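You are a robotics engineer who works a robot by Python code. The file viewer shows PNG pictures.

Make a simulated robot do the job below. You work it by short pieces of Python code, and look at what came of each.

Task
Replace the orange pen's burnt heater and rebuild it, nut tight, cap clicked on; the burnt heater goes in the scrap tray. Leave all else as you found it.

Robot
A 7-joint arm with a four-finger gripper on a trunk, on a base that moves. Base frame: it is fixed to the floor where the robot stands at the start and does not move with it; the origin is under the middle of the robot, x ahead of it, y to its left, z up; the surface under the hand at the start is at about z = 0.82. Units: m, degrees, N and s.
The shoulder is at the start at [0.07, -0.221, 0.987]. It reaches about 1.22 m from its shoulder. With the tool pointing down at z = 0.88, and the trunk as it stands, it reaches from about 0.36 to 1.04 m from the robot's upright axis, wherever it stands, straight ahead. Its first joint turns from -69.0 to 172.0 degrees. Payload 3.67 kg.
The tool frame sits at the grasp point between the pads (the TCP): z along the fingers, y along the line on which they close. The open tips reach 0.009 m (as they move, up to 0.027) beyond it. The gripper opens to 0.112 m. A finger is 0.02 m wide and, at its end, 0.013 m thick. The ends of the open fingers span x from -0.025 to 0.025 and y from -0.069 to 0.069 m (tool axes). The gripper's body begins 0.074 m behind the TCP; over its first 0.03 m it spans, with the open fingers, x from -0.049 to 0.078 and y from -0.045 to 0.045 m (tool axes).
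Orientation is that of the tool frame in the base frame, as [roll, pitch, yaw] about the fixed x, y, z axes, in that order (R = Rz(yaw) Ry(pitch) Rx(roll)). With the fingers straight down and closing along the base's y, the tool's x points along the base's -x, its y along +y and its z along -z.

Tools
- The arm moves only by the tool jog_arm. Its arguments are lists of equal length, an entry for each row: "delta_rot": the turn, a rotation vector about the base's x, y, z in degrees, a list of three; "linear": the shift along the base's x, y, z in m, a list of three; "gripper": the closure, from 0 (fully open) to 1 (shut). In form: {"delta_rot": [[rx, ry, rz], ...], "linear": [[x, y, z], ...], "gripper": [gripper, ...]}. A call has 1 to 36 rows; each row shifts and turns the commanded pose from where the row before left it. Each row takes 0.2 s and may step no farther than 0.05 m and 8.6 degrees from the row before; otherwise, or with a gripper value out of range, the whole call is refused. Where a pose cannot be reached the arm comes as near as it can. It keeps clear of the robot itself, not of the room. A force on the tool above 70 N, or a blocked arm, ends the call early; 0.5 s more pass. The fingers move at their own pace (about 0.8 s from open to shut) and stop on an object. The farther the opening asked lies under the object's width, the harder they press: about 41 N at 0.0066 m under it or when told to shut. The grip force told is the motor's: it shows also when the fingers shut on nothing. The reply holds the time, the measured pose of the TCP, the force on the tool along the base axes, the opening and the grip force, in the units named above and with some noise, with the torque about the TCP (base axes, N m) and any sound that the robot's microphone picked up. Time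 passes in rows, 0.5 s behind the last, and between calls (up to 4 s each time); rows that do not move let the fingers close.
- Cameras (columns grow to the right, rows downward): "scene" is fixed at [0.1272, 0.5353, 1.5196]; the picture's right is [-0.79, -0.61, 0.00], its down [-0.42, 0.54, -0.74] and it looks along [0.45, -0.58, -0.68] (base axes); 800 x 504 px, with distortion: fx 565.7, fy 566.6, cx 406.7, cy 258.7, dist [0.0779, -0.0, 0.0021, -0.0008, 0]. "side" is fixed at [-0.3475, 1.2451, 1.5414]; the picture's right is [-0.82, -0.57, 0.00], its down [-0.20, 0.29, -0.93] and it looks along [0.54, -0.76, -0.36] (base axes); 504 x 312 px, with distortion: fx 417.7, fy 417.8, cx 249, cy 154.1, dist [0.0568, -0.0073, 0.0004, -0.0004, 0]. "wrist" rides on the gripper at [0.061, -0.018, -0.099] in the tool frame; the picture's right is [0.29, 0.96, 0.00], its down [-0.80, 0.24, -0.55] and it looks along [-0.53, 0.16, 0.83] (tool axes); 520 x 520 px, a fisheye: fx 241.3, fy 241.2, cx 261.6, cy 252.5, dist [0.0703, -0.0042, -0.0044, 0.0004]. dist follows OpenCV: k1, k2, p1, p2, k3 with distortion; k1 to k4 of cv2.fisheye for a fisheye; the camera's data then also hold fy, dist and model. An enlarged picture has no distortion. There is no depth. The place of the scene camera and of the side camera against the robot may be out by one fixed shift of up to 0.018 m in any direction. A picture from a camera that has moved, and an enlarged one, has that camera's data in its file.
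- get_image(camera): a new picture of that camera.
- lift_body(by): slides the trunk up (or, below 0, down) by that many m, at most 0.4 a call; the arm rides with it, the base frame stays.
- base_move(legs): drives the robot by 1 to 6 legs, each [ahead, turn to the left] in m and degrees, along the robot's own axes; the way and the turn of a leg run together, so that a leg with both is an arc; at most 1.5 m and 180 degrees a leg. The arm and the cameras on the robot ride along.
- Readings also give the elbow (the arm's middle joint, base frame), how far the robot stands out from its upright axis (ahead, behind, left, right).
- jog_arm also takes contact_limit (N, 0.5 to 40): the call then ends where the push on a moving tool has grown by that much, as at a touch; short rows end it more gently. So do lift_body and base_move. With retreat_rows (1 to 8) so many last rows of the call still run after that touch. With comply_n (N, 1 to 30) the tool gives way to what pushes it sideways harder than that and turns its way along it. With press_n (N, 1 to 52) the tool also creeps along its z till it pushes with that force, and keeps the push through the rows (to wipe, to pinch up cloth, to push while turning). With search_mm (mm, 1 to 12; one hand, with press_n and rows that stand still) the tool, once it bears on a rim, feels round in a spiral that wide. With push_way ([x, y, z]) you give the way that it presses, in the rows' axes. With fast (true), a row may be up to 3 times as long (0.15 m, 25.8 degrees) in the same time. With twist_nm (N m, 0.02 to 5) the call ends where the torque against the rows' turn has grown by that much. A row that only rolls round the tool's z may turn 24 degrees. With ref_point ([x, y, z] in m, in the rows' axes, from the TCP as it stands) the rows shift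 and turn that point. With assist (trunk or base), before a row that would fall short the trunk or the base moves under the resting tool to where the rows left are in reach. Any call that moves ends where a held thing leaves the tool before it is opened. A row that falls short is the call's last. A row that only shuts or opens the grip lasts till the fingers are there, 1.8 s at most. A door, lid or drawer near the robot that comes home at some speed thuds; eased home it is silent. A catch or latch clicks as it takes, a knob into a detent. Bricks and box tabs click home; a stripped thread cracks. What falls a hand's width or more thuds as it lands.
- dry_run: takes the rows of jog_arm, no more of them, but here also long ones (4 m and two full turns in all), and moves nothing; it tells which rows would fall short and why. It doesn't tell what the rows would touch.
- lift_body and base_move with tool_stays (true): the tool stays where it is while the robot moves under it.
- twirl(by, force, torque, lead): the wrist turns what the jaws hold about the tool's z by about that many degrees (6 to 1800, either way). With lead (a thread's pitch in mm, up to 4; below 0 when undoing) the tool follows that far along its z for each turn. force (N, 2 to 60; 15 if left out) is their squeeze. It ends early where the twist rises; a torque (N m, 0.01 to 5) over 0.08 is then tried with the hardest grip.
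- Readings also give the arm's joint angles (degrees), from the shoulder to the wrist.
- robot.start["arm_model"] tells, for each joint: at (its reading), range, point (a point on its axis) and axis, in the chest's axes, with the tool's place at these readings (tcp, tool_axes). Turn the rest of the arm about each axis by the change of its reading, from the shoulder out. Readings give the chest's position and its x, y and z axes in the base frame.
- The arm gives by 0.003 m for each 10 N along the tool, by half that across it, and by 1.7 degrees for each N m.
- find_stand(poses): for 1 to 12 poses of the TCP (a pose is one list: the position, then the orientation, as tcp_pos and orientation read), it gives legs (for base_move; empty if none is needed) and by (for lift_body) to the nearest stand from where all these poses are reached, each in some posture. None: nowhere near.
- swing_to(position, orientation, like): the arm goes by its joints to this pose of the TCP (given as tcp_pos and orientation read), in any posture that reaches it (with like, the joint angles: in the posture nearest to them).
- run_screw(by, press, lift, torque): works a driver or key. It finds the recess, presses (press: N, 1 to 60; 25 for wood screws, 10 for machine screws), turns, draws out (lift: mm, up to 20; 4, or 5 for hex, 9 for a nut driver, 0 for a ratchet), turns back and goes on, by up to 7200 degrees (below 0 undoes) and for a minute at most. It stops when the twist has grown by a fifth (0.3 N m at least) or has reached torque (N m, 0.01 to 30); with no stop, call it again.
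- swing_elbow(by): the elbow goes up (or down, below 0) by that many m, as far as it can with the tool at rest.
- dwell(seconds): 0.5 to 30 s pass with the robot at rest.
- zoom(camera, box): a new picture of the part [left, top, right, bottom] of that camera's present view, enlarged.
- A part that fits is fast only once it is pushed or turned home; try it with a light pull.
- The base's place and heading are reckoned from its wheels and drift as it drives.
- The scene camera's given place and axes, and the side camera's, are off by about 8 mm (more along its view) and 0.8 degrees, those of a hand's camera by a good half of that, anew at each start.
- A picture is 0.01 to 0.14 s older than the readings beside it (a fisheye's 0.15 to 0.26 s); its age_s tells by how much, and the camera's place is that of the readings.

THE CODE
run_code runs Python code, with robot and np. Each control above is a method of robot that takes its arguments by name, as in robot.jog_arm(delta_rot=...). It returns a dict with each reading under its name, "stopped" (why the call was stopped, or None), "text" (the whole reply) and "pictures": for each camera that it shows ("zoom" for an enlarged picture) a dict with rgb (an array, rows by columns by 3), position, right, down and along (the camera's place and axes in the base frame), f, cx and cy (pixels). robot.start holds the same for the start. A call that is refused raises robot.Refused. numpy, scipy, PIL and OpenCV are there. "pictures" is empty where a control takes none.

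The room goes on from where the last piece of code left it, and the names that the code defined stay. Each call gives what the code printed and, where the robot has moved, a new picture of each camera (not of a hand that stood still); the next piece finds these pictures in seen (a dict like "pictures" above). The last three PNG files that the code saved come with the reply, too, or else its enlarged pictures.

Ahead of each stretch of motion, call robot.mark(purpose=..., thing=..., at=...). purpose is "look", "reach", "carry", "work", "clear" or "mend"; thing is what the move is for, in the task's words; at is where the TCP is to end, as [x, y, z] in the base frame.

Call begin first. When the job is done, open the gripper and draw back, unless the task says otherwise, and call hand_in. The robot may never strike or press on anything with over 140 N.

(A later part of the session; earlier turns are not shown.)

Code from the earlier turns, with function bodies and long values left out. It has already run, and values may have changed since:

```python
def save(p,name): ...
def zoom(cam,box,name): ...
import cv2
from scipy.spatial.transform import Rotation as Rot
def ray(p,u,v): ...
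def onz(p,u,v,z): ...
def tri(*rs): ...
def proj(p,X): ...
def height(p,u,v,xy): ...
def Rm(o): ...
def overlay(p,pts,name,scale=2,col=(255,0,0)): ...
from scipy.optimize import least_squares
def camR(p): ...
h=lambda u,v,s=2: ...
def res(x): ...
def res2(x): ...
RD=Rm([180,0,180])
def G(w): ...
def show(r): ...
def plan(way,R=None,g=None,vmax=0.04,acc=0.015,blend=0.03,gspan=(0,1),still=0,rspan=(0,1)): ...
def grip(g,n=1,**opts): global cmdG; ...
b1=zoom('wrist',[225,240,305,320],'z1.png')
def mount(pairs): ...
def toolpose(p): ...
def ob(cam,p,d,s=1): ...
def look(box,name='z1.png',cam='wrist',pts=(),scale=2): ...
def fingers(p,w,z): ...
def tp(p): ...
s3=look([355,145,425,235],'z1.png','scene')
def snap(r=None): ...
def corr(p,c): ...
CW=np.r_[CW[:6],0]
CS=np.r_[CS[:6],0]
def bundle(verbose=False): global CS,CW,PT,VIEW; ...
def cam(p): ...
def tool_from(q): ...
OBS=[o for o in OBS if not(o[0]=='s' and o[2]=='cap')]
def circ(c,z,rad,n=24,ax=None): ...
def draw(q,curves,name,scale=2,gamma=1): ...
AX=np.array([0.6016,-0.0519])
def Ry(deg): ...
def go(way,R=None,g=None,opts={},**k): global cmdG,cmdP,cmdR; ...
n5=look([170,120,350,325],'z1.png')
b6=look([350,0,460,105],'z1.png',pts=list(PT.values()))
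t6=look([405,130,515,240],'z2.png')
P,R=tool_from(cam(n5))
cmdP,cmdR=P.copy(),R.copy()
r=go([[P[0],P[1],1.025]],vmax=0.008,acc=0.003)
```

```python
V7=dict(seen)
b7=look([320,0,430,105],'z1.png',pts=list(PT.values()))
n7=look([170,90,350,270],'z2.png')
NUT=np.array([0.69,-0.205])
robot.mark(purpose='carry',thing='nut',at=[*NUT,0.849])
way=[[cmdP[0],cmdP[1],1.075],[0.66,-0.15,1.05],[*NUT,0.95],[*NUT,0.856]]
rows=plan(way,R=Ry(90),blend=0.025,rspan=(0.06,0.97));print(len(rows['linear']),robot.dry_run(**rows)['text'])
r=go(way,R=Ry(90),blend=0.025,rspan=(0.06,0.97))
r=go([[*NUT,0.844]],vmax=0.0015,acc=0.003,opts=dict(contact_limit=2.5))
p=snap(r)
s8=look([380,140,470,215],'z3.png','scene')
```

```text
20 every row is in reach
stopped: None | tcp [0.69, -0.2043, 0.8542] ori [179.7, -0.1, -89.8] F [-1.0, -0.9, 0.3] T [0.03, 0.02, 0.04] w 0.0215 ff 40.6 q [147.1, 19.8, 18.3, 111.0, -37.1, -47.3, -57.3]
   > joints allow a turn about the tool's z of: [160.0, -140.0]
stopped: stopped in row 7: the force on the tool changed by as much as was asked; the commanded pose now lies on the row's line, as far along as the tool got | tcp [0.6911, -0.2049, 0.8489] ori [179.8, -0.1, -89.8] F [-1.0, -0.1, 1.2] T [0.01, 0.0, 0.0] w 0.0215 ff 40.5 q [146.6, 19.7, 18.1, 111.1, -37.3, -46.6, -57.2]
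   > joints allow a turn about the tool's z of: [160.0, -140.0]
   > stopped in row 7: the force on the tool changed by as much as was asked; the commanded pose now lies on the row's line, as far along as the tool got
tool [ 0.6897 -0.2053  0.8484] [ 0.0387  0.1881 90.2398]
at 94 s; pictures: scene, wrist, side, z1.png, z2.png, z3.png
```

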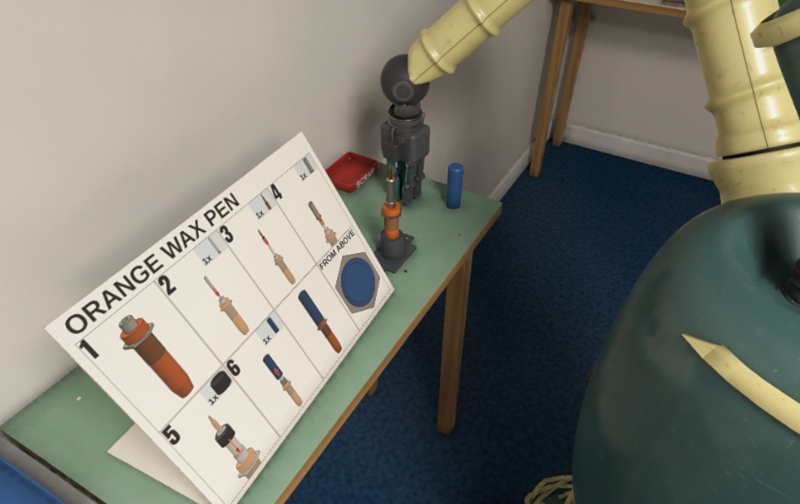

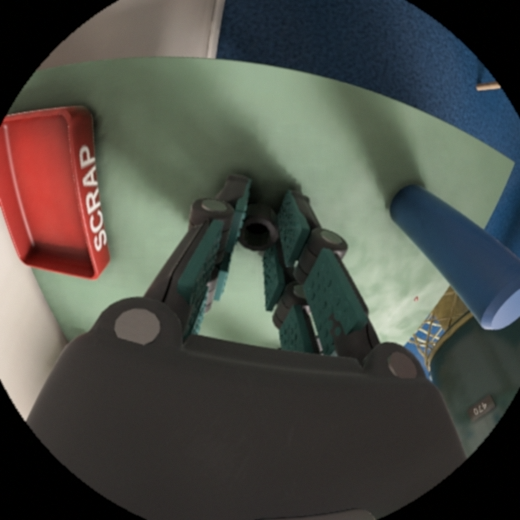

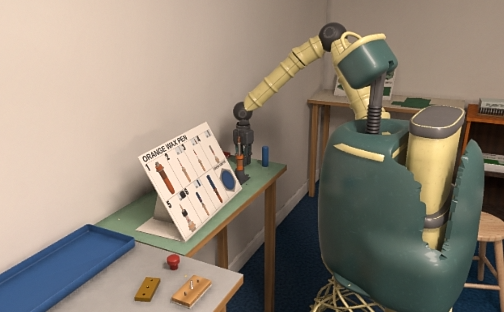

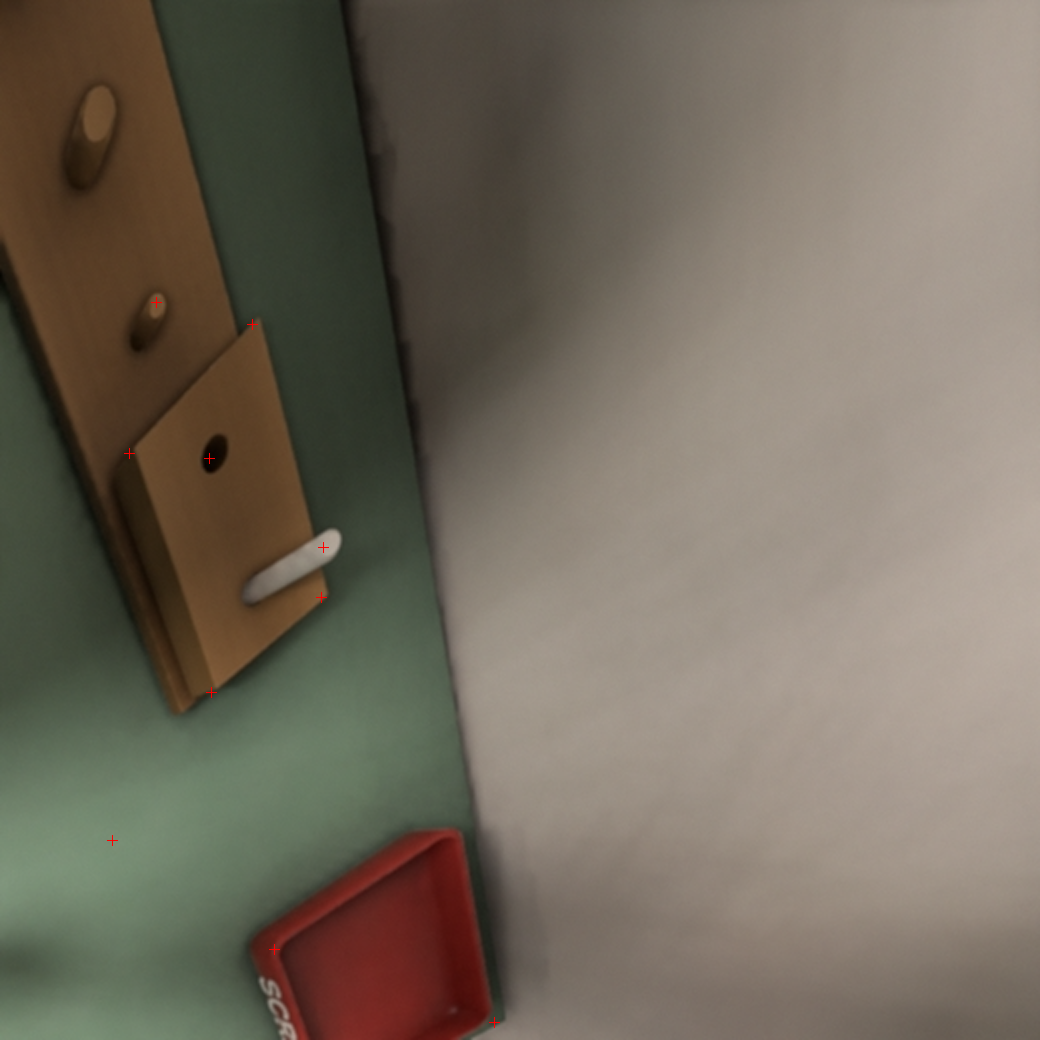

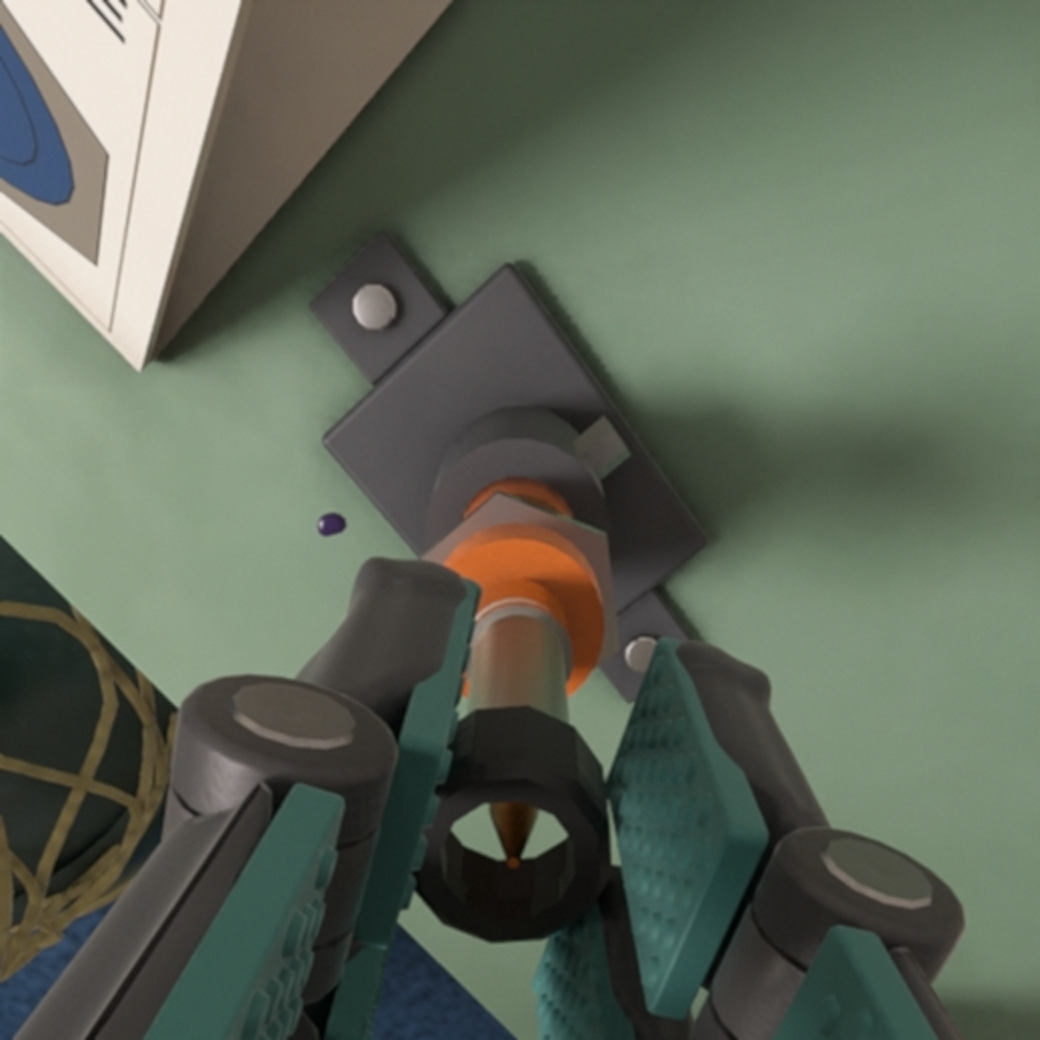

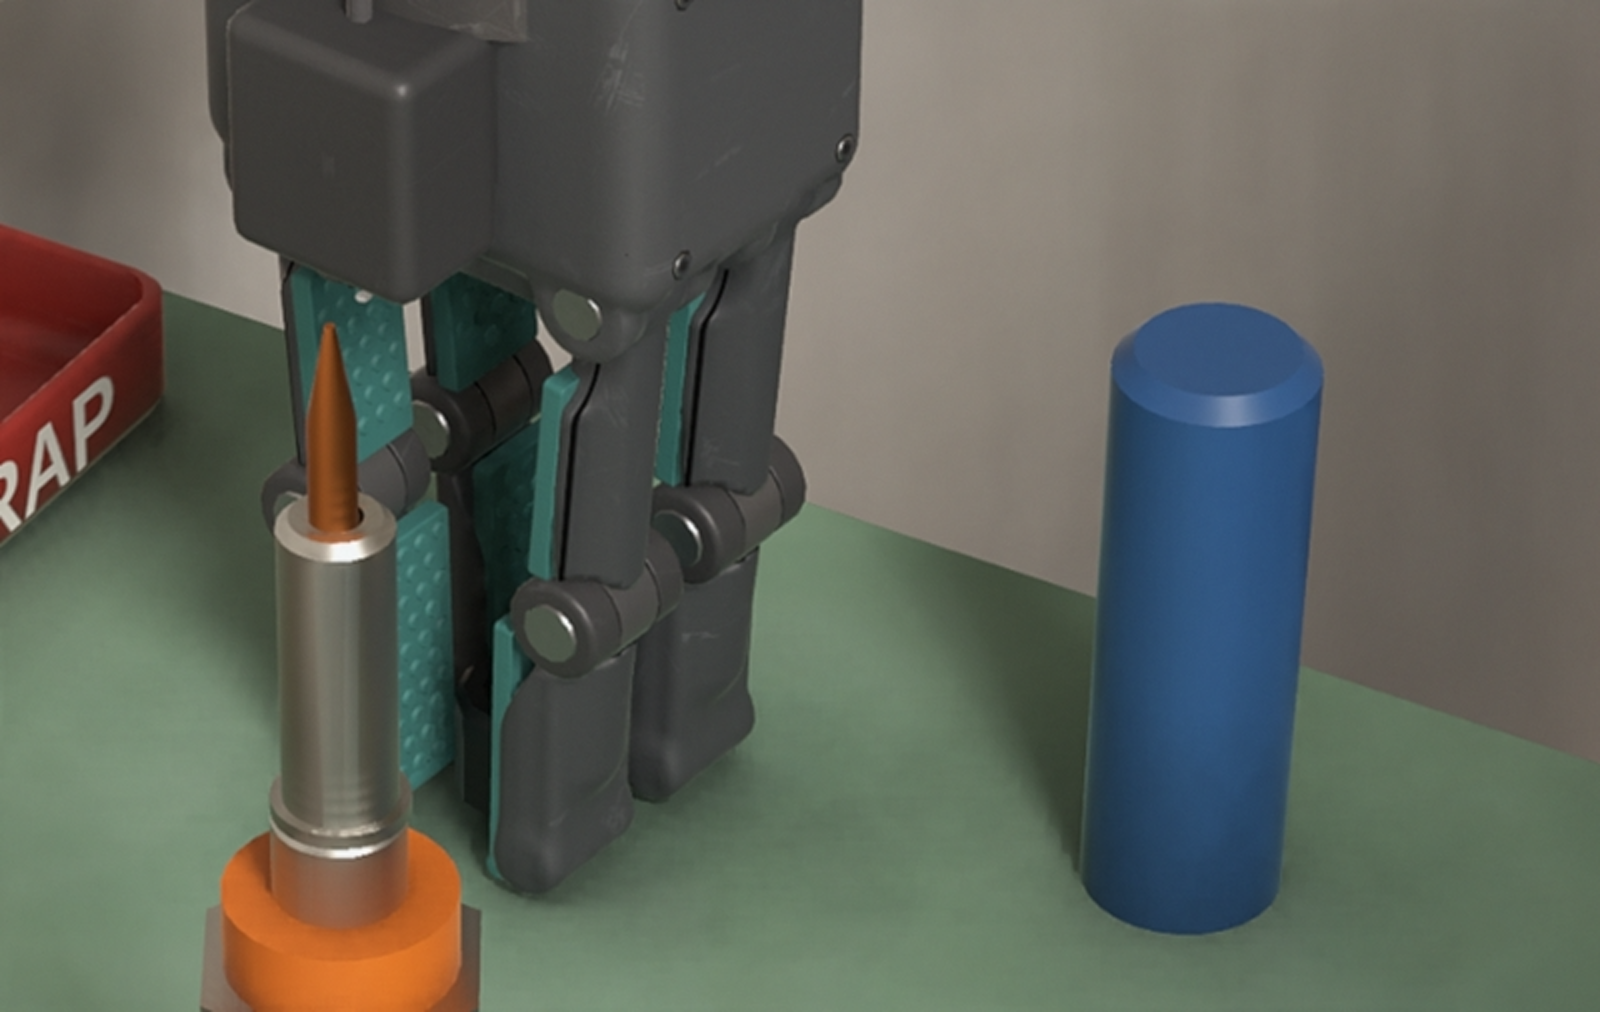

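```python
NUTZ=cmdP[2]; print(NUTZ)
OBS=[o for o in OBS if o[2] not in('t1','t2','t3','t4')]
ob('w',n7,dict(sR=(375,306),speck=(331,524),cardlo=(142,372),sL=(644,656)),2)
ob('w',b7,dict(bA=(217,688),bB=(329,594),bC=(133,449),bD=(259,318),hole=(215,453),heat=(332,543),peg1=(157,305)),2)
s=bundle()
q=corr(s8,CS)
for nm,(u,v,w) in dict(tiptop=(330,327,0),sltop=(335,521,92),flange=(341,798,140),nose=(340,812,136),collar=(341,888,240)).items():
    X=height(q,*h(u,v),AX); print(nm,X, w/2*np.dot(X-q['position'],q['along'])/q['f']*1000)
robot.mark(purpose='clear',thing='nut',at=[*NUT,NUTZ])
r=grip([G(0.023),G(0.028),G(0.033)])
robot.mark(purpose='reach',thing='sleeve',at=[*AX,0.988])
way=[[*NUT,0.96],[0.67,-0.16,1.07],[*AX,1.07],[*AX,0.988]]
r=go(way,R=RD,g=G(0.026),gspan=(.2,.6),blend=0.025,rspan=(0.12,0.8),acc=0.012)
p=snap(r)
n9=look([185,125,335,295],'z1.png',pts=list(PT.values()))
s9=look([355,125,475,215],'z2.png','scene')
```

```text
0.8485973729415224
CW [ 2.1149  1.042  -2.974 ] [0.0993 0.1428 0.2973] 0.0010709025765412378 CS [7.0521 7.3604 2.5079] [-0.1391  0.2993 -0.1055] 0.0006645765668803908 finger [ 0.1522  0.0104  8.5981 23.9189 25.5463] rms 0.8362851393260595 4.691522145662853
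bA [ 0.7823 -0.0337  0.8429]
bB [ 0.8228 -0.0281  0.8418]
bC [0.7729 0.0417 0.8414]
bD [0.8126 0.0474 0.8414]
cap [ 0.6014 -0.0521  1.0225]
cardhi [0.687  0.0458 1.0863]
cardlo [0.5411 0.0171 0.8253]
foot [0.7281 0.0522 0.8239]
h0 [ 0.582  -0.0547  0.9208]
h1 [ 0.5899 -0.0363  0.9192]
h4 [ 0.6139 -0.0676  0.9201]
h5 [ 0.5941 -0.0703  0.9199]
heat [ 0.802  -0.013   0.8774]
hole [0.7955 0.027  0.8413]
peg1 [0.7962 0.0701 0.825 ]
red [ 0.5382 -0.1757  0.8184]
sL [ 0.6088 -0.1032  0.8256]
sR [ 0.5953 -0.0005  0.8257]
sltop [ 0.6017 -0.0522  0.9856]
speck [ 0.557  -0.0343  0.8196]
tiptop [ 0.6015 -0.0523  1.0124]
  res w heat [0.509  0.0605 1.2279] [3.0613 2.2173]
  res w h5 [ 0.5386 -0.2632  1.0047] [ 0.4254 -2.1736]
  res w cardlo [ 0.5407 -0.0689  1.1639] [ 1.963  -0.2984]
  res w h5 [ 0.5391 -0.0707  1.0595] [-0.754   2.1983]
  res w bC [ 0.5391 -0.0707  1.0595] [-0.1375 -1.9334]
  res w hole [ 0.5391 -0.0707  1.0595] [-0.1619 -1.949 ]
  res s tiptop [0.1272 0.5353 1.5196] [1.5031 0.9275]
  res w heat [0.634  0.0009 1.0725] [-3.2685  0.4926]
  res w peg1 [ 0.5407 -0.0689  1.1639] [-0.9733 -3.3087]
  res w sR [0.6351 0.0008 1.1247] [-0.0474  1.8382]
  res w peg1 [0.6351 0.0008 1.1247] [ 1.383  -2.5616]
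[0.509  0.0605 1.2279] [ 0.3637 -0.0511  0.0443] [-0.0004  0.0367 -0.0061]
[ 0.5386 -0.2632  1.0047] [-0.0173 -0.0123  0.4025] [-0.009  -0.0169 -0.0014]
[ 0.5391 -0.0707  1.0595] [-0.8861  0.4359  0.4917] [ 0.0448 -0.0492  0.002 ]
[ 0.54   -0.0705  1.1069] [ 0.3282  0.2428 -0.1799] [-0.0137 -0.0019  0.0078]
[ 0.5407 -0.0689  1.1639] [ 0.6287  0.351  -1.4075] [-0.0304  0.0209  0.0338]
[0.634  0.0009 1.0725] [ 0.1625 -0.2843  0.2734] [ 0.0058  0.0143 -0.0121]
[0.6351 0.0008 1.1247] [-0.8181  0.3144  0.2321] [-0.0167 -0.022  -0.0195]
[ 0.661  -0.0298  1.0645] [ 0.7365 -0.2123  0.0434] [0.0065 0.0126 0.004 ]
tiptop [ 0.602  -0.0516  1.0135] 0.0
sltop [ 0.6019 -0.0517  0.9862] 10.96596186134983
flange [ 0.6017 -0.0518  0.9451] 17.196510309163536
nose [ 0.6019 -0.0517  0.943 ] 16.73087337755505
collar [ 0.6019 -0.0517  0.9313] 29.774621990705846
stopped: None | tcp [0.6908, -0.2047, 0.8493] ori [180.0, -0.1, -90.2] F [0.4, 0.1, 0.6] T [-0.01, -0.02, 0.0] w 0.0328 ff 0.1 q [146.7, 19.6, 18.1, 111.1, -37.1, -46.6, -56.9]
   > mean force: [-0.11, 0.29, 0.19]
   > joints allow a turn about the tool's z of: [160.0, -140.0]
stopped: None | tcp [0.6027, -0.0511, 0.9885] ori [179.9, -0.3, -179.9] F [0.0, -0.6, -0.2] T [0.04, -0.03, 0.05] w 0.0267 ff 0.0 q [165.7, -1.8, 19.0, 114.8, -3.6, -51.3, 21.1]
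   > joints allow a turn about the tool's z of: [40.0, -250.0]
tool [ 0.6022 -0.0505  0.9887] [0.138  0.2423 0.0952]
at 99 s; pictures: scene, wrist, side, z1.png, z2.png
```

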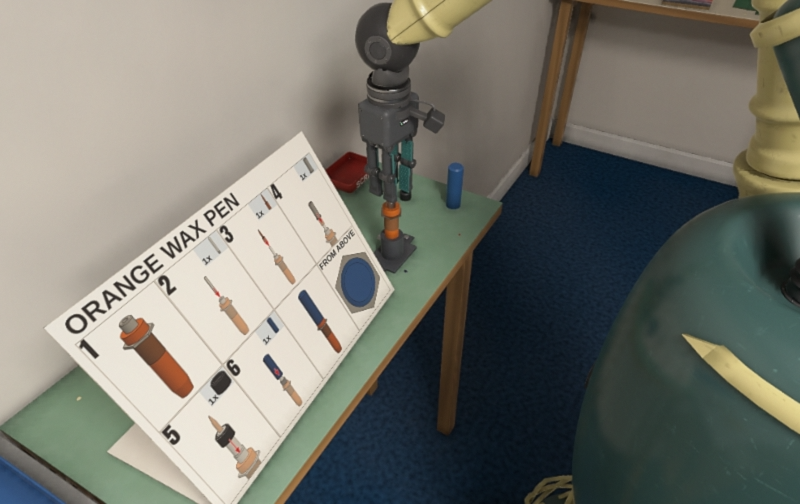

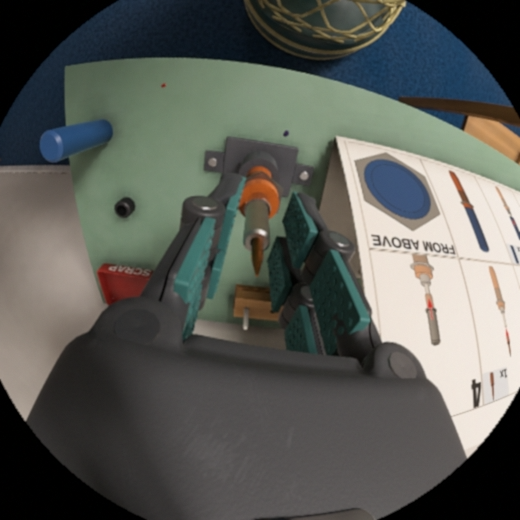

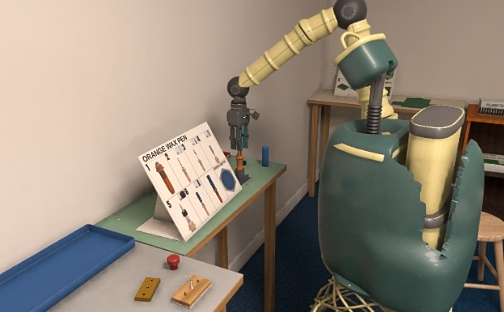

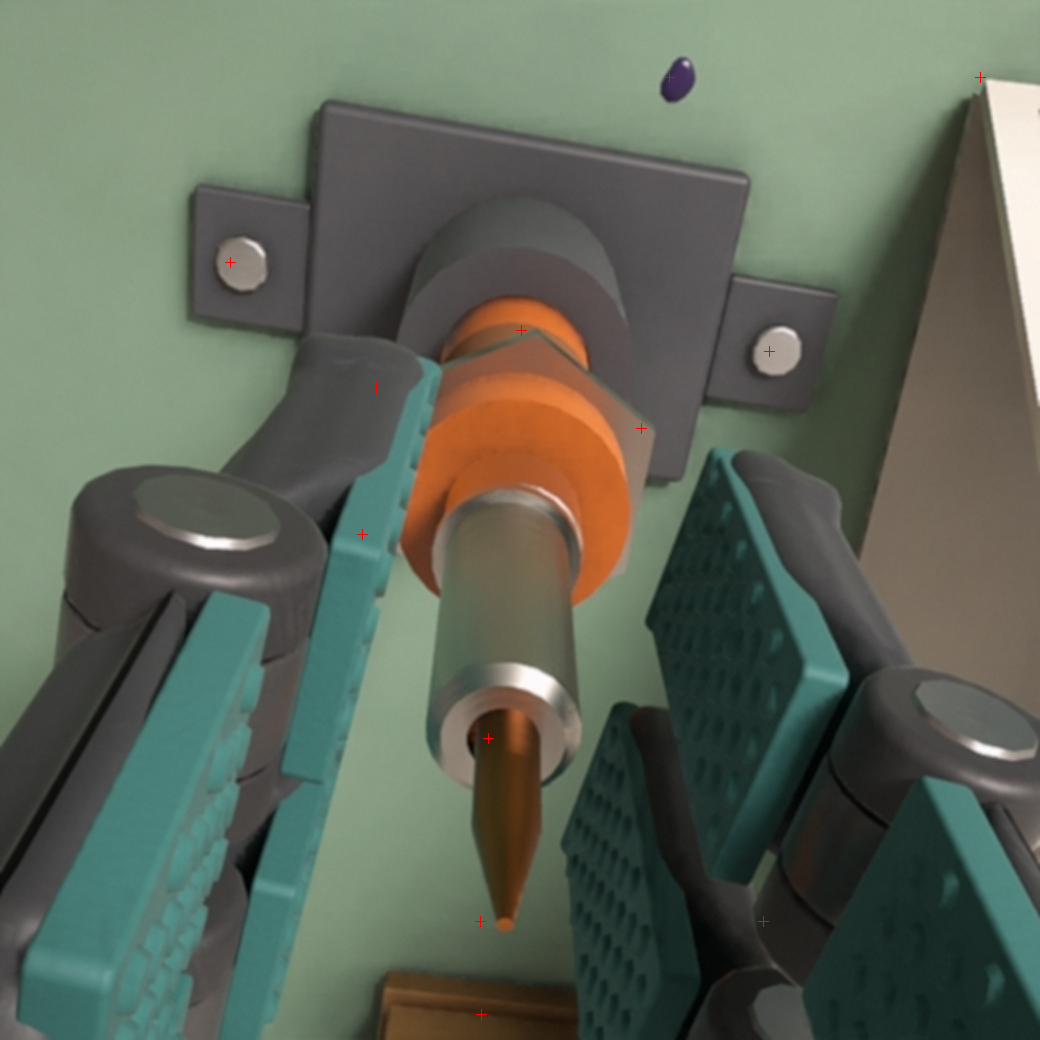

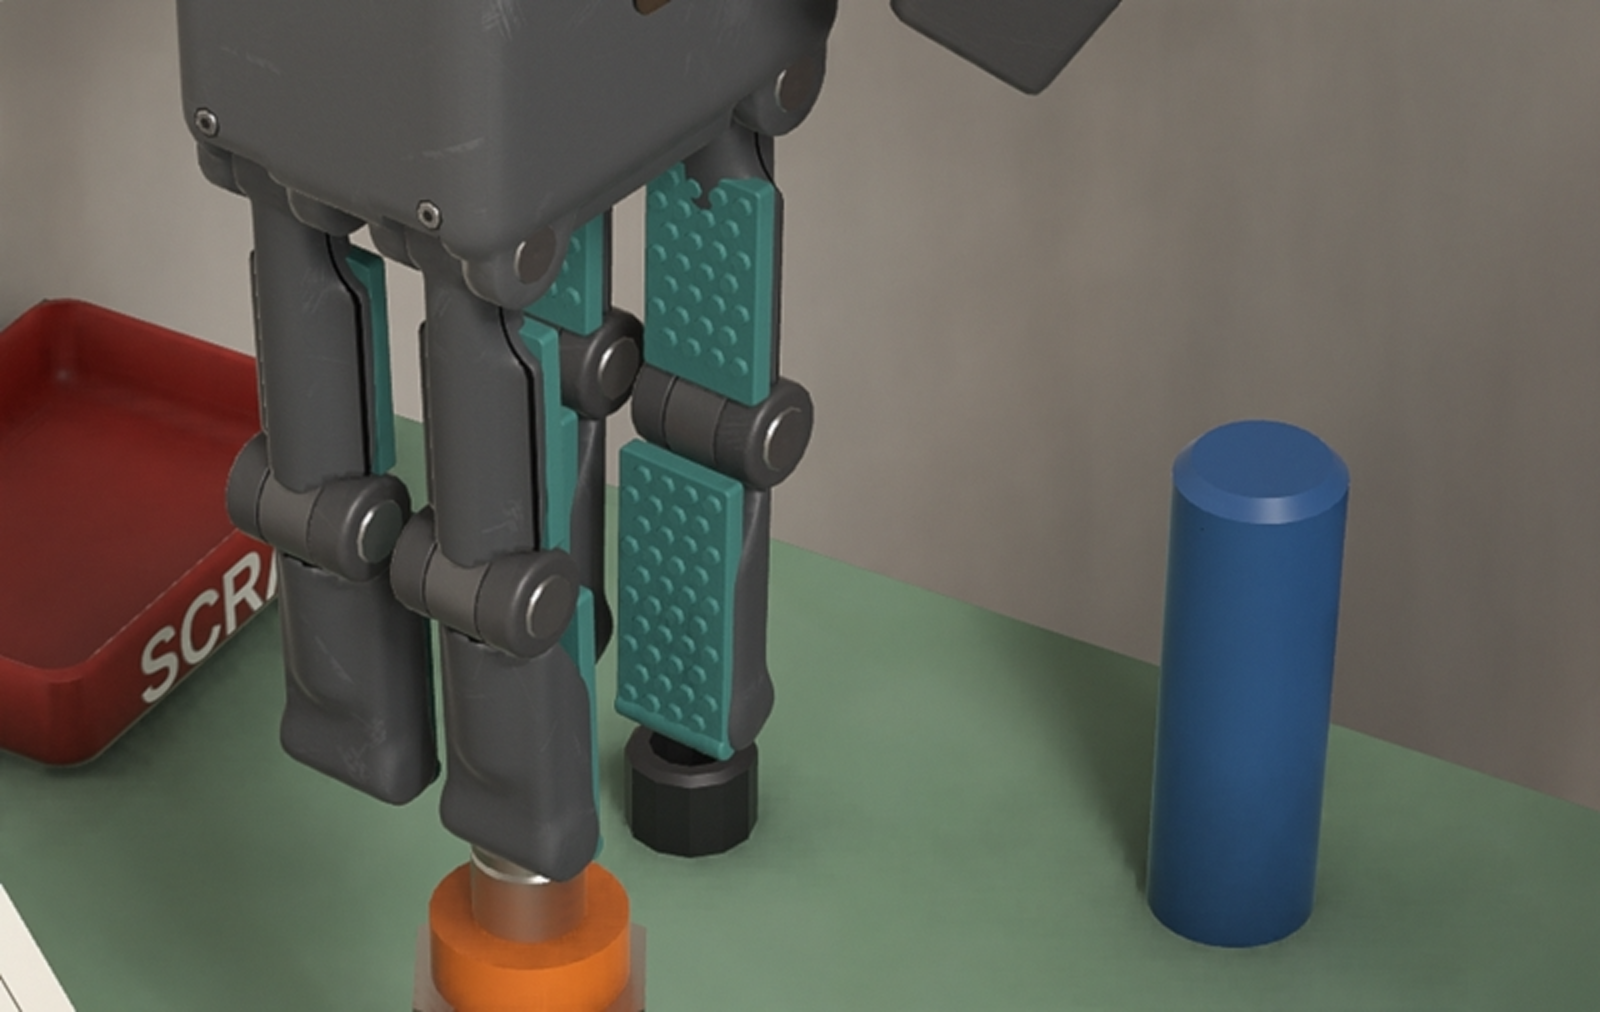

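```python
def blob(p,name):
    q=corr(p,CW); X=PT[name]; u,v=proj(q,X)[0]; d=np.linalg.norm(X-q['position'])
    rad=int({'speck':.007,'red':.006}.get(name,.008)/d*q['f']*(1+((u-q['cx'])**2+(v-q['cy'])**2)/q['f']**2))
    u0,v0=int(u)-rad,int(v)-rad
    if u0<0 or v0<0 or u0+2*rad>=520 or v0+2*rad>=520: return None
    w=cv2.GaussianBlur(p['rgb'][v0:v0+2*rad+1,u0:u0+2*rad+1].astype(float),(0,0),.8)
    g=w[...,0] if name in('sL','sR') else -w[...,1]
    bg=np.median(np.r_[g[0],g[-1],g[:,0],g[:,-1]]); t=bg+.5*(np.percentile(g,95 if name in('sL','sR') else 98)-bg)
    if t-bg<15: return None
    n,lab,stt,cen=cv2.connectedComponentsWithStats((g>t).astype(np.uint8))
    if n<2: return None
    i=1+np.argmax(stt[1:,4]); dia=2*np.sqrt(stt[i,4]/np.pi)*d/q['f']*1000
    return cen[i]+[u0,v0],dia
def locate(r=None,extra=None,p=None,quiet=False):
    full=robot.get_image(camera='wrist')['pictures']['wrist']; items=[];info={}
    for name in('sL','sR','speck','red'):
        u,v=proj(corr(full,CW),PT[name])[0]
        if not(45<u<475 and 45<v<475): continue
        z=robot.zoom(camera='wrist',box=[int(u-44),int(v-44),int(u+44),int(v+44)])['pictures']['zoom']
        b=blob(z,name)
        if b is None: continue
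        info[name]=round(b[1],1)
        lo,hi={'speck':(5.5,8.5),'red':(2.5,9)}.get(name,(9.3,11.5))
        if lo<b[1]<hi: items.append((z,PT[name],b[0],2.5 if name=='red' else 1.))
    for k,uv in (extra or {}).items(): items.append((p,PT[k],np.array(h(*uv)),.7))
    def f(x):
        rr=[]
        for z,X,uv,sg in items: rr+=list((proj(corr(corr(z,CW),x),X)[0]-uv)/sg)
        rr+=list(x[:3]/.0007)+list(x[3:]/np.radians(.07))
        if r is not None:
            P,R=tool_from(corr(corr(full,CW),x)); rr+=list((P-r['tcp_pos'])/.0007)+list(Rot.from_matrix(R@Rm(r['orientation']).T).as_rotvec()/np.radians(.1))
        return rr
    s=least_squares(f,np.zeros(6),x_scale=.001,loss='soft_l1'); VIEW[tuple(full['position'])]=s.x
    P,R=tool_from(cam(full))
    print('LOC',P,'zaxis',R[:,2],'cmd',cmdP,'dia',info,'res',np.round(s.fun[:2*len(items)],1))
    return P,R
P,R=locate(r)
P,R=locate(r,dict(h0=(535,333),h1=(655,430),tiptop=(505,925)),n9)
print('sleeve',onz(cam(n9),*h(503,739),.9856),'tip',onz(cam(n9),*h(505,925),1.0124))
overlay(cam(n9),list(PT.values())+[P+R@[x,y*.0267/2,.026] for x in(-.025,-.005,.005,.025) for y in(-1,1)],'z1.png')
```

```text
LOC [ 0.6023 -0.0522  0.9891] zaxis [-0.0047  0.0015 -1.    ] cmd [ 0.6016 -0.0519  0.988 ] dia {'sL': np.float64(10.1), 'sR': np.float64(9.5), 'speck': np.float64(7.5), 'red': np.float64(7.1)} res [-2.   0.1 -0.3  1.3  1.1 -1.4 -0.2 -0.6]
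LOC [ 0.6023 -0.0523  0.9887] zaxis [-0.0046  0.002  -1.    ] cmd [ 0.6016 -0.0519  0.988 ] dia {'sL': np.float64(10.1), 'sR': np.float64(9.5), 'speck': np.float64(7.5), 'red': np.float64(7.1)} res [-2.4  0.2  0.1  1.4  1.3 -1.7 -0.5 -0.8  0.5  0.1 -0.4  0.8 -0.2 -0.5]
sleeve [ 0.6017 -0.0527  0.9856] tip [ 0.6016 -0.0523  1.0124]
at 99 s; pictures: z1.png
```

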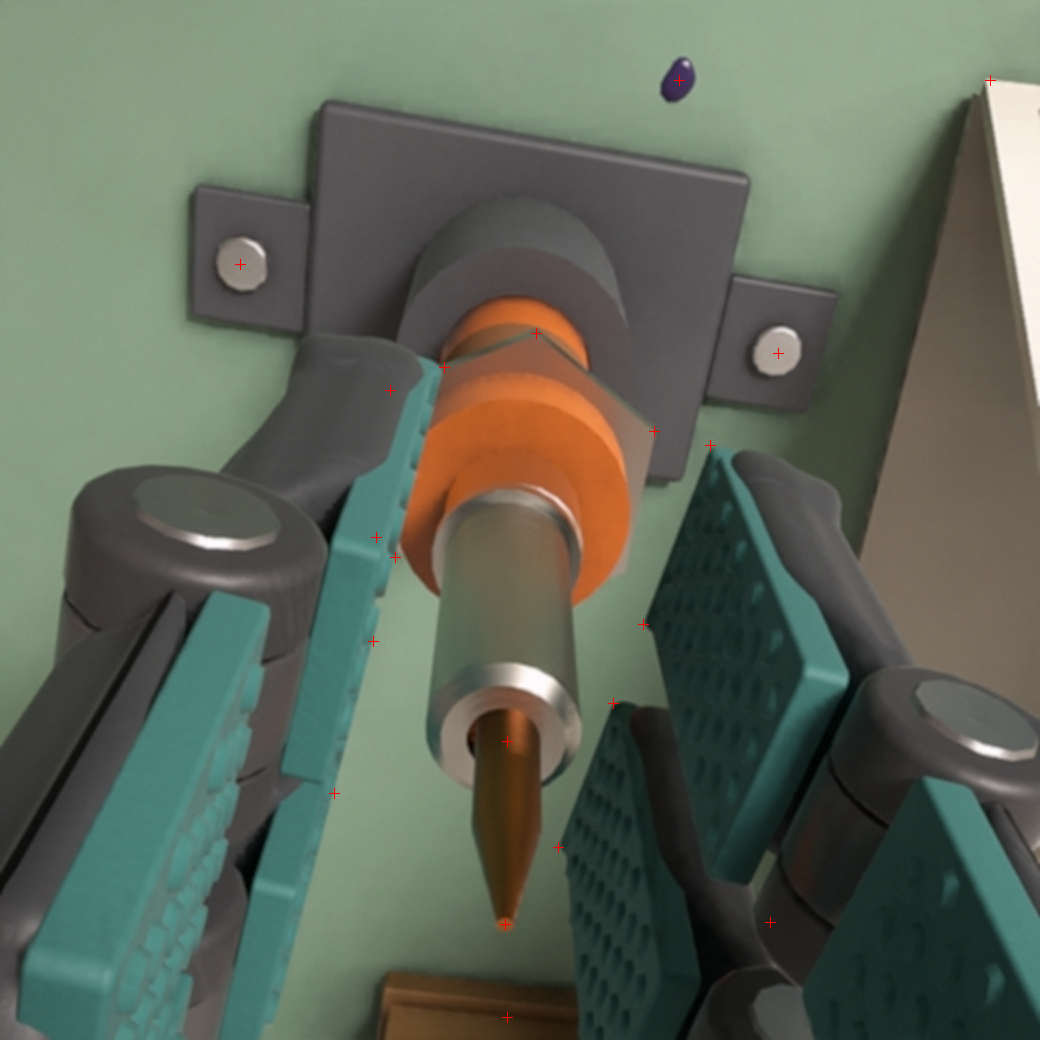

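```python
AX=np.array([0.6017,-0.0521])
cmdP=P.copy()
robot.mark(purpose='reach',thing='sleeve',at=[*AX,0.9887])
r=go([[0.6018,-0.0523,P[2]]],g=G(0.015))
r=grip([G(0.0115),G(0.0075)])
P,R=locate(r); SLP=P.copy()
sl_hold=look([205,150,315,290],'z1.png')
robot.mark(purpose='carry',thing='sleeve',at=[*AX,1.04])
r=go([cmdP+[0,0,0.05]],vmax=0.005,acc=0.003,opts=dict(contact_limit=8))
P,R=locate(r)
s10=look([355,135,475,225],'z2.png','scene')
sl_hold2=look([205,150,315,290],'z3.png')
```

```text
stopped: None | tcp [0.6022, -0.0508, 0.9884] ori [179.9, -0.3, -179.9] F [0.3, -0.3, -0.7] T [0.01, 0.03, -0.02] w 0.0147 ff 0.0 q [165.7, -1.8, 19.0, 114.8, -3.6, -51.3, 21.1]
   > joints allow a turn about the tool's z of: [40.0, -250.0]
stopped: None | tcp [0.6019, -0.0525, 0.9877] ori [179.9, -0.3, -179.9] F [-0.2, 0.4, 0.5] T [0.01, -0.01, 0.0] w 0.0094 ff 6.2 q [165.7, -1.8, 19.0, 114.8, -3.6, -51.3, 21.1]
   > mean force: [-0.03, -0.01, 0.19]
   > joints allow a turn about the tool's z of: [40.0, -250.0]
LOC [ 0.6019 -0.0521  0.9875] zaxis [-0.0033  0.0025 -1.    ] cmd [ 0.6018 -0.0523  0.9887] dia {'sL': np.float64(10.2), 'sR': np.float64(9.6), 'speck': np.float64(7.6), 'red': np.float64(7.2)} res [ 0.  -0.  -1.2  0.4  0.6 -0.7  0.9  0.4]
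stopped: None | tcp [0.6023, -0.0505, 1.0378] ori [179.9, -0.3, -179.9] F [0.4, -0.2, 0.3] T [-0.03, 0.0, 0.02] w 0.0094 ff 5.8 q [168.5, -0.9, 19.3, 111.9, -3.3, -57.1, 20.8]
   > joints allow a turn about the tool's z of: [150.0, -240.0]
LOC [ 0.602  -0.0517  1.0373] zaxis [-0.0012  0.0025 -1.    ] cmd [ 0.6018 -0.0523  1.0387] dia {'sL': np.float64(10.5), 'sR': np.float64(9.9), 'speck': np.float64(7.7), 'red': np.float64(7.0)} res [ 0.8  0.1 -2.7 -0.2 -0.4 -0.3  1.2  0.6]
at 103 s; pictures: scene, wrist, side, z1.png, z2.png, z3.png
```

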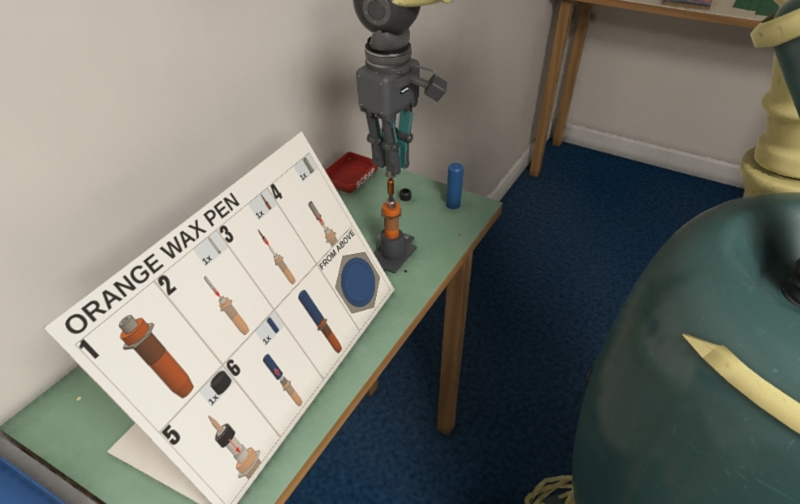

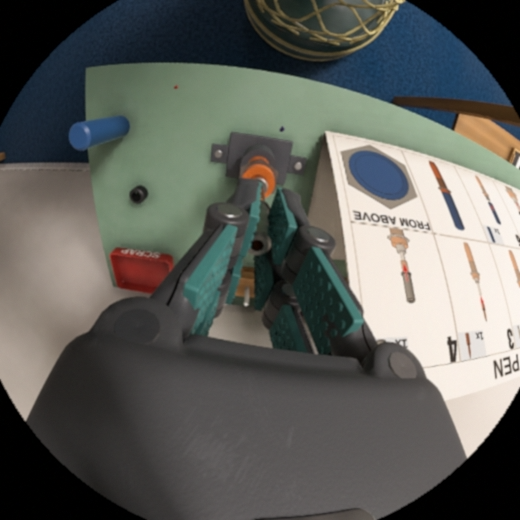

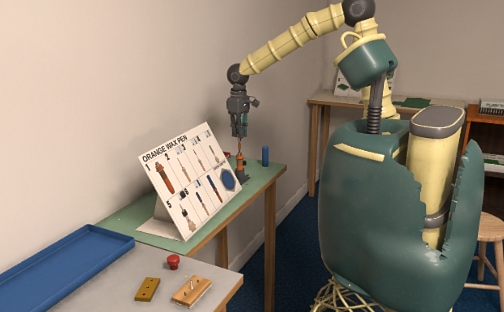

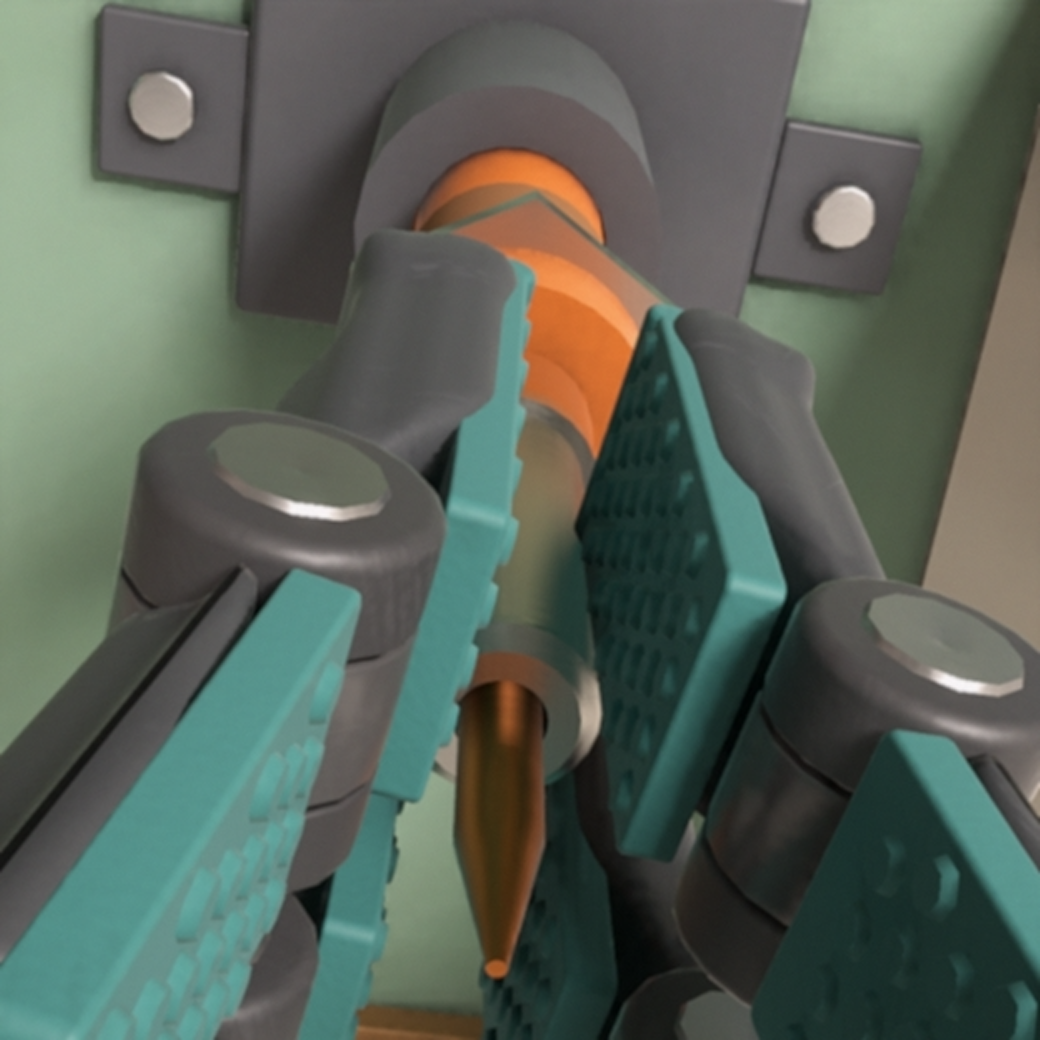

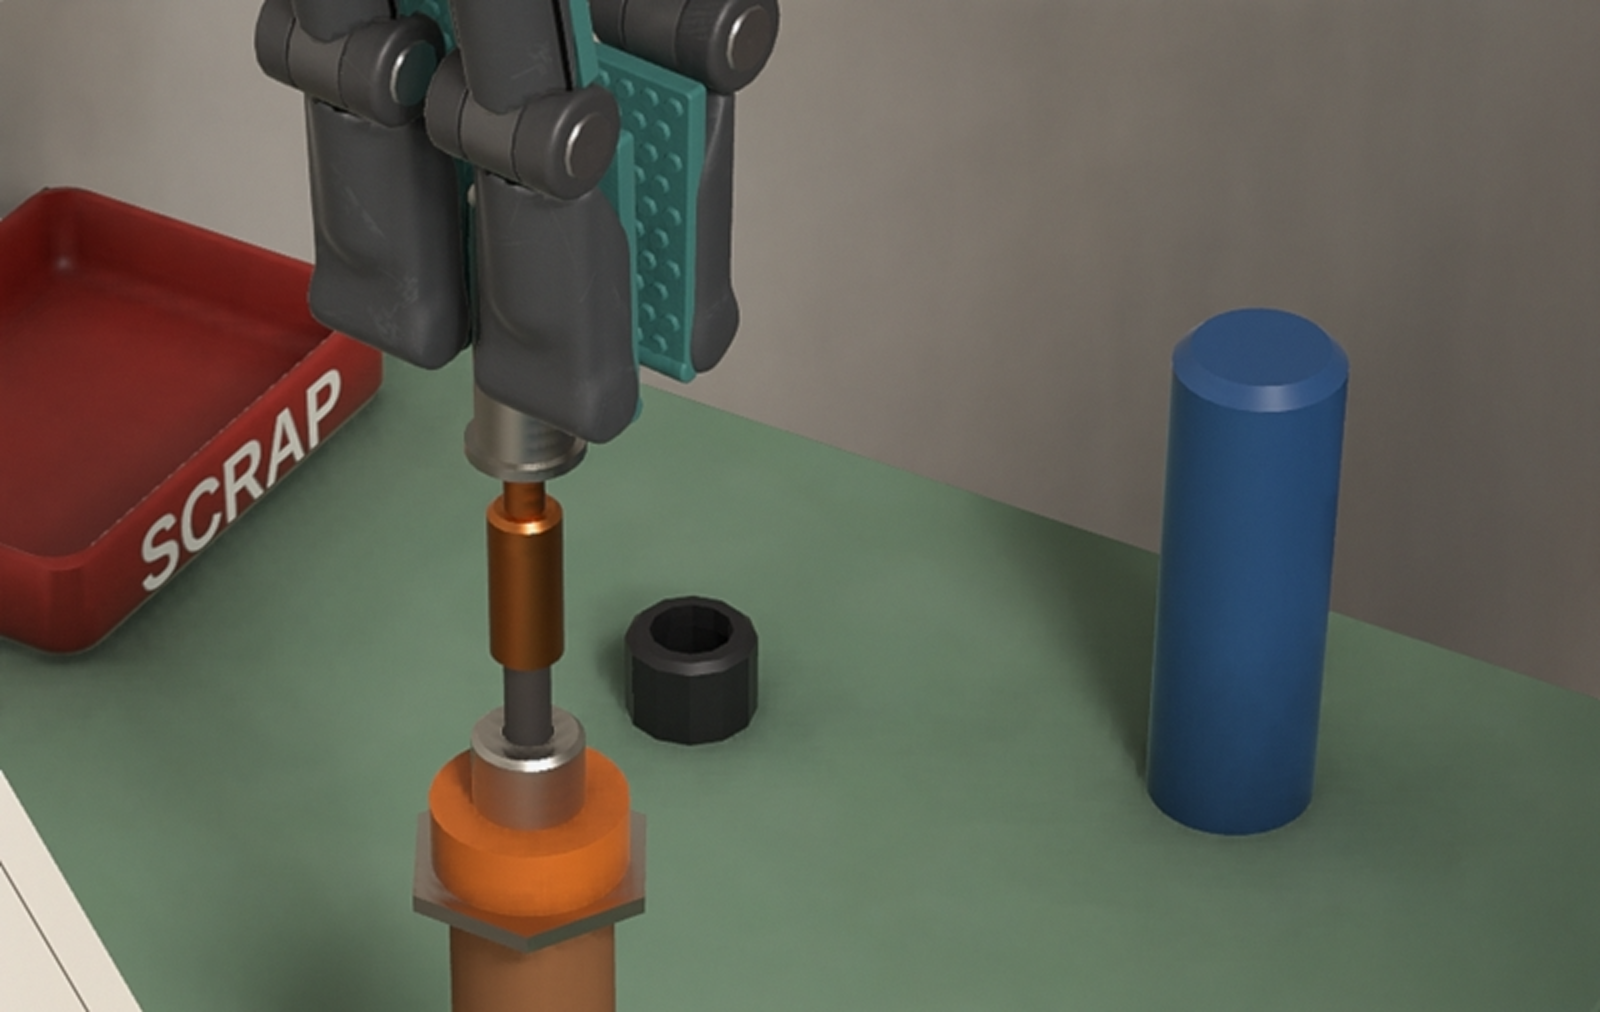

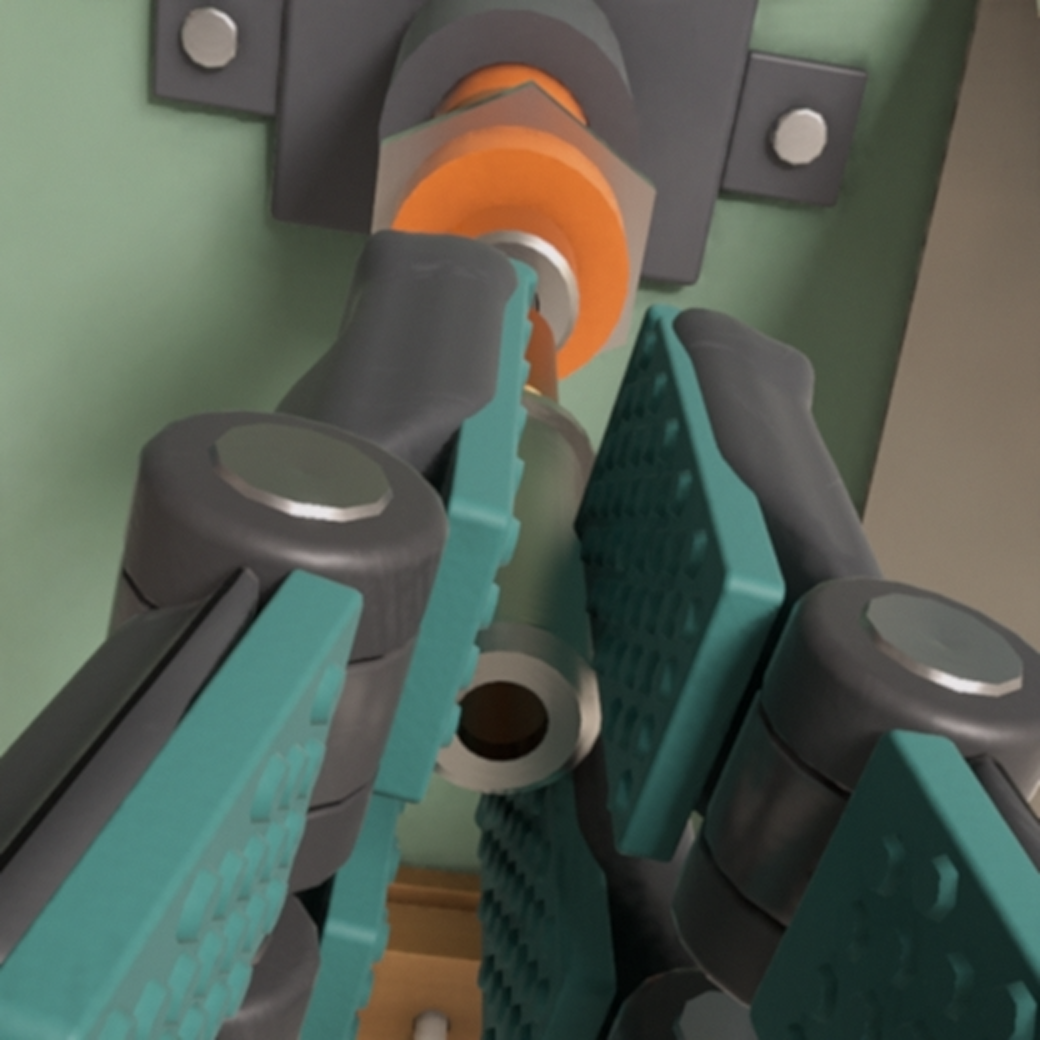

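```python
q=corr(s10,CS)
for nm,(u,v,w) in dict(slbot=(525,448,120),shoulder=(525,514,76),tipbot=(527,648,74),heater=(528,700,47),nose=(528,733,90),collar=(529,798,200)).items():
    X=height(q,*h(u,v),AX); print(nm,X, w/2*np.dot(X-q['position'],q['along'])/q['f']*1000)
SLV=np.array([0.60,-0.165])
robot.mark(purpose='carry',thing='sleeve',at=[*SLV,0.863])
r=go([[cmdP[0],cmdP[1],1.095],[*SLV,1.095],[*SLV,0.870]],g=G(0.004),gspan=(0.1,0.15),blend=0.025,acc=0.012)
r=go([[*SLV,0.858]],vmax=0.0012,acc=0.003,opts=dict(contact_limit=2.0))
P,R=locate(r)
s11=look([370,155,470,245],'z2.png','scene')
sl_hold3=look([205,150,315,290],'z3.png')
```

```text
slbot [ 0.6019 -0.0519  0.9932] 17.067929667214337
shoulder [ 0.6021 -0.0518  0.9819] 10.901343641532947
tipbot [ 0.6021 -0.0518  0.9582] 10.800523373507039
heater [ 0.6021 -0.0518  0.9488] 6.9067823286824455
nose [ 0.6022 -0.0517  0.9428] 13.283447285963167
collar [ 0.6022 -0.0517  0.9307] 29.774789256638133
stopped: None | tcp [0.5998, -0.1656, 0.8687] ori [179.9, -0.4, -179.9] F [-0.3, -0.3, -0.5] T [-0.02, -0.01, 0.01] w 0.0085 ff 26.2 q [156.2, 12.1, 15.1, 122.8, -26.7, -39.7, 30.6]
   > joints allow a turn about the tool's z of: [120.0, -240.0]
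stopped: stopped in row 7: the force on the tool changed by as much as was asked; the commanded pose now lies on the row's line, as far along as the tool got | tcp [0.5998, -0.1645, 0.8638] ori [179.9, -0.3, -179.9] F [0.3, 0.6, 1.3] T [0.02, 0.0, -0.02] w 0.0085 ff 26.0 q [155.8, 11.9, 14.9, 123.0, -26.8, -39.0, 30.7]
   > joints allow a turn about the tool's z of: [120.0, -240.0]
   > stopped in row 7: the force on the tool changed by as much as was asked; the commanded pose now lies on the row's line, as far along as the tool got
LOC [ 0.6    -0.1649  0.8639] zaxis [-0.0043  0.0012 -1.    ] cmd [ 0.6    -0.165   0.8642] dia {'sL': np.float64(8.4), 'sR': np.float64(10.5), 'speck': np.float64(8.2), 'red': np.float64(6.0)} res [-3.8  1.9  0.6 -0.9  0.5  0.1]
at 108 s; pictures: scene, wrist, side, z2.png, z3.png
```

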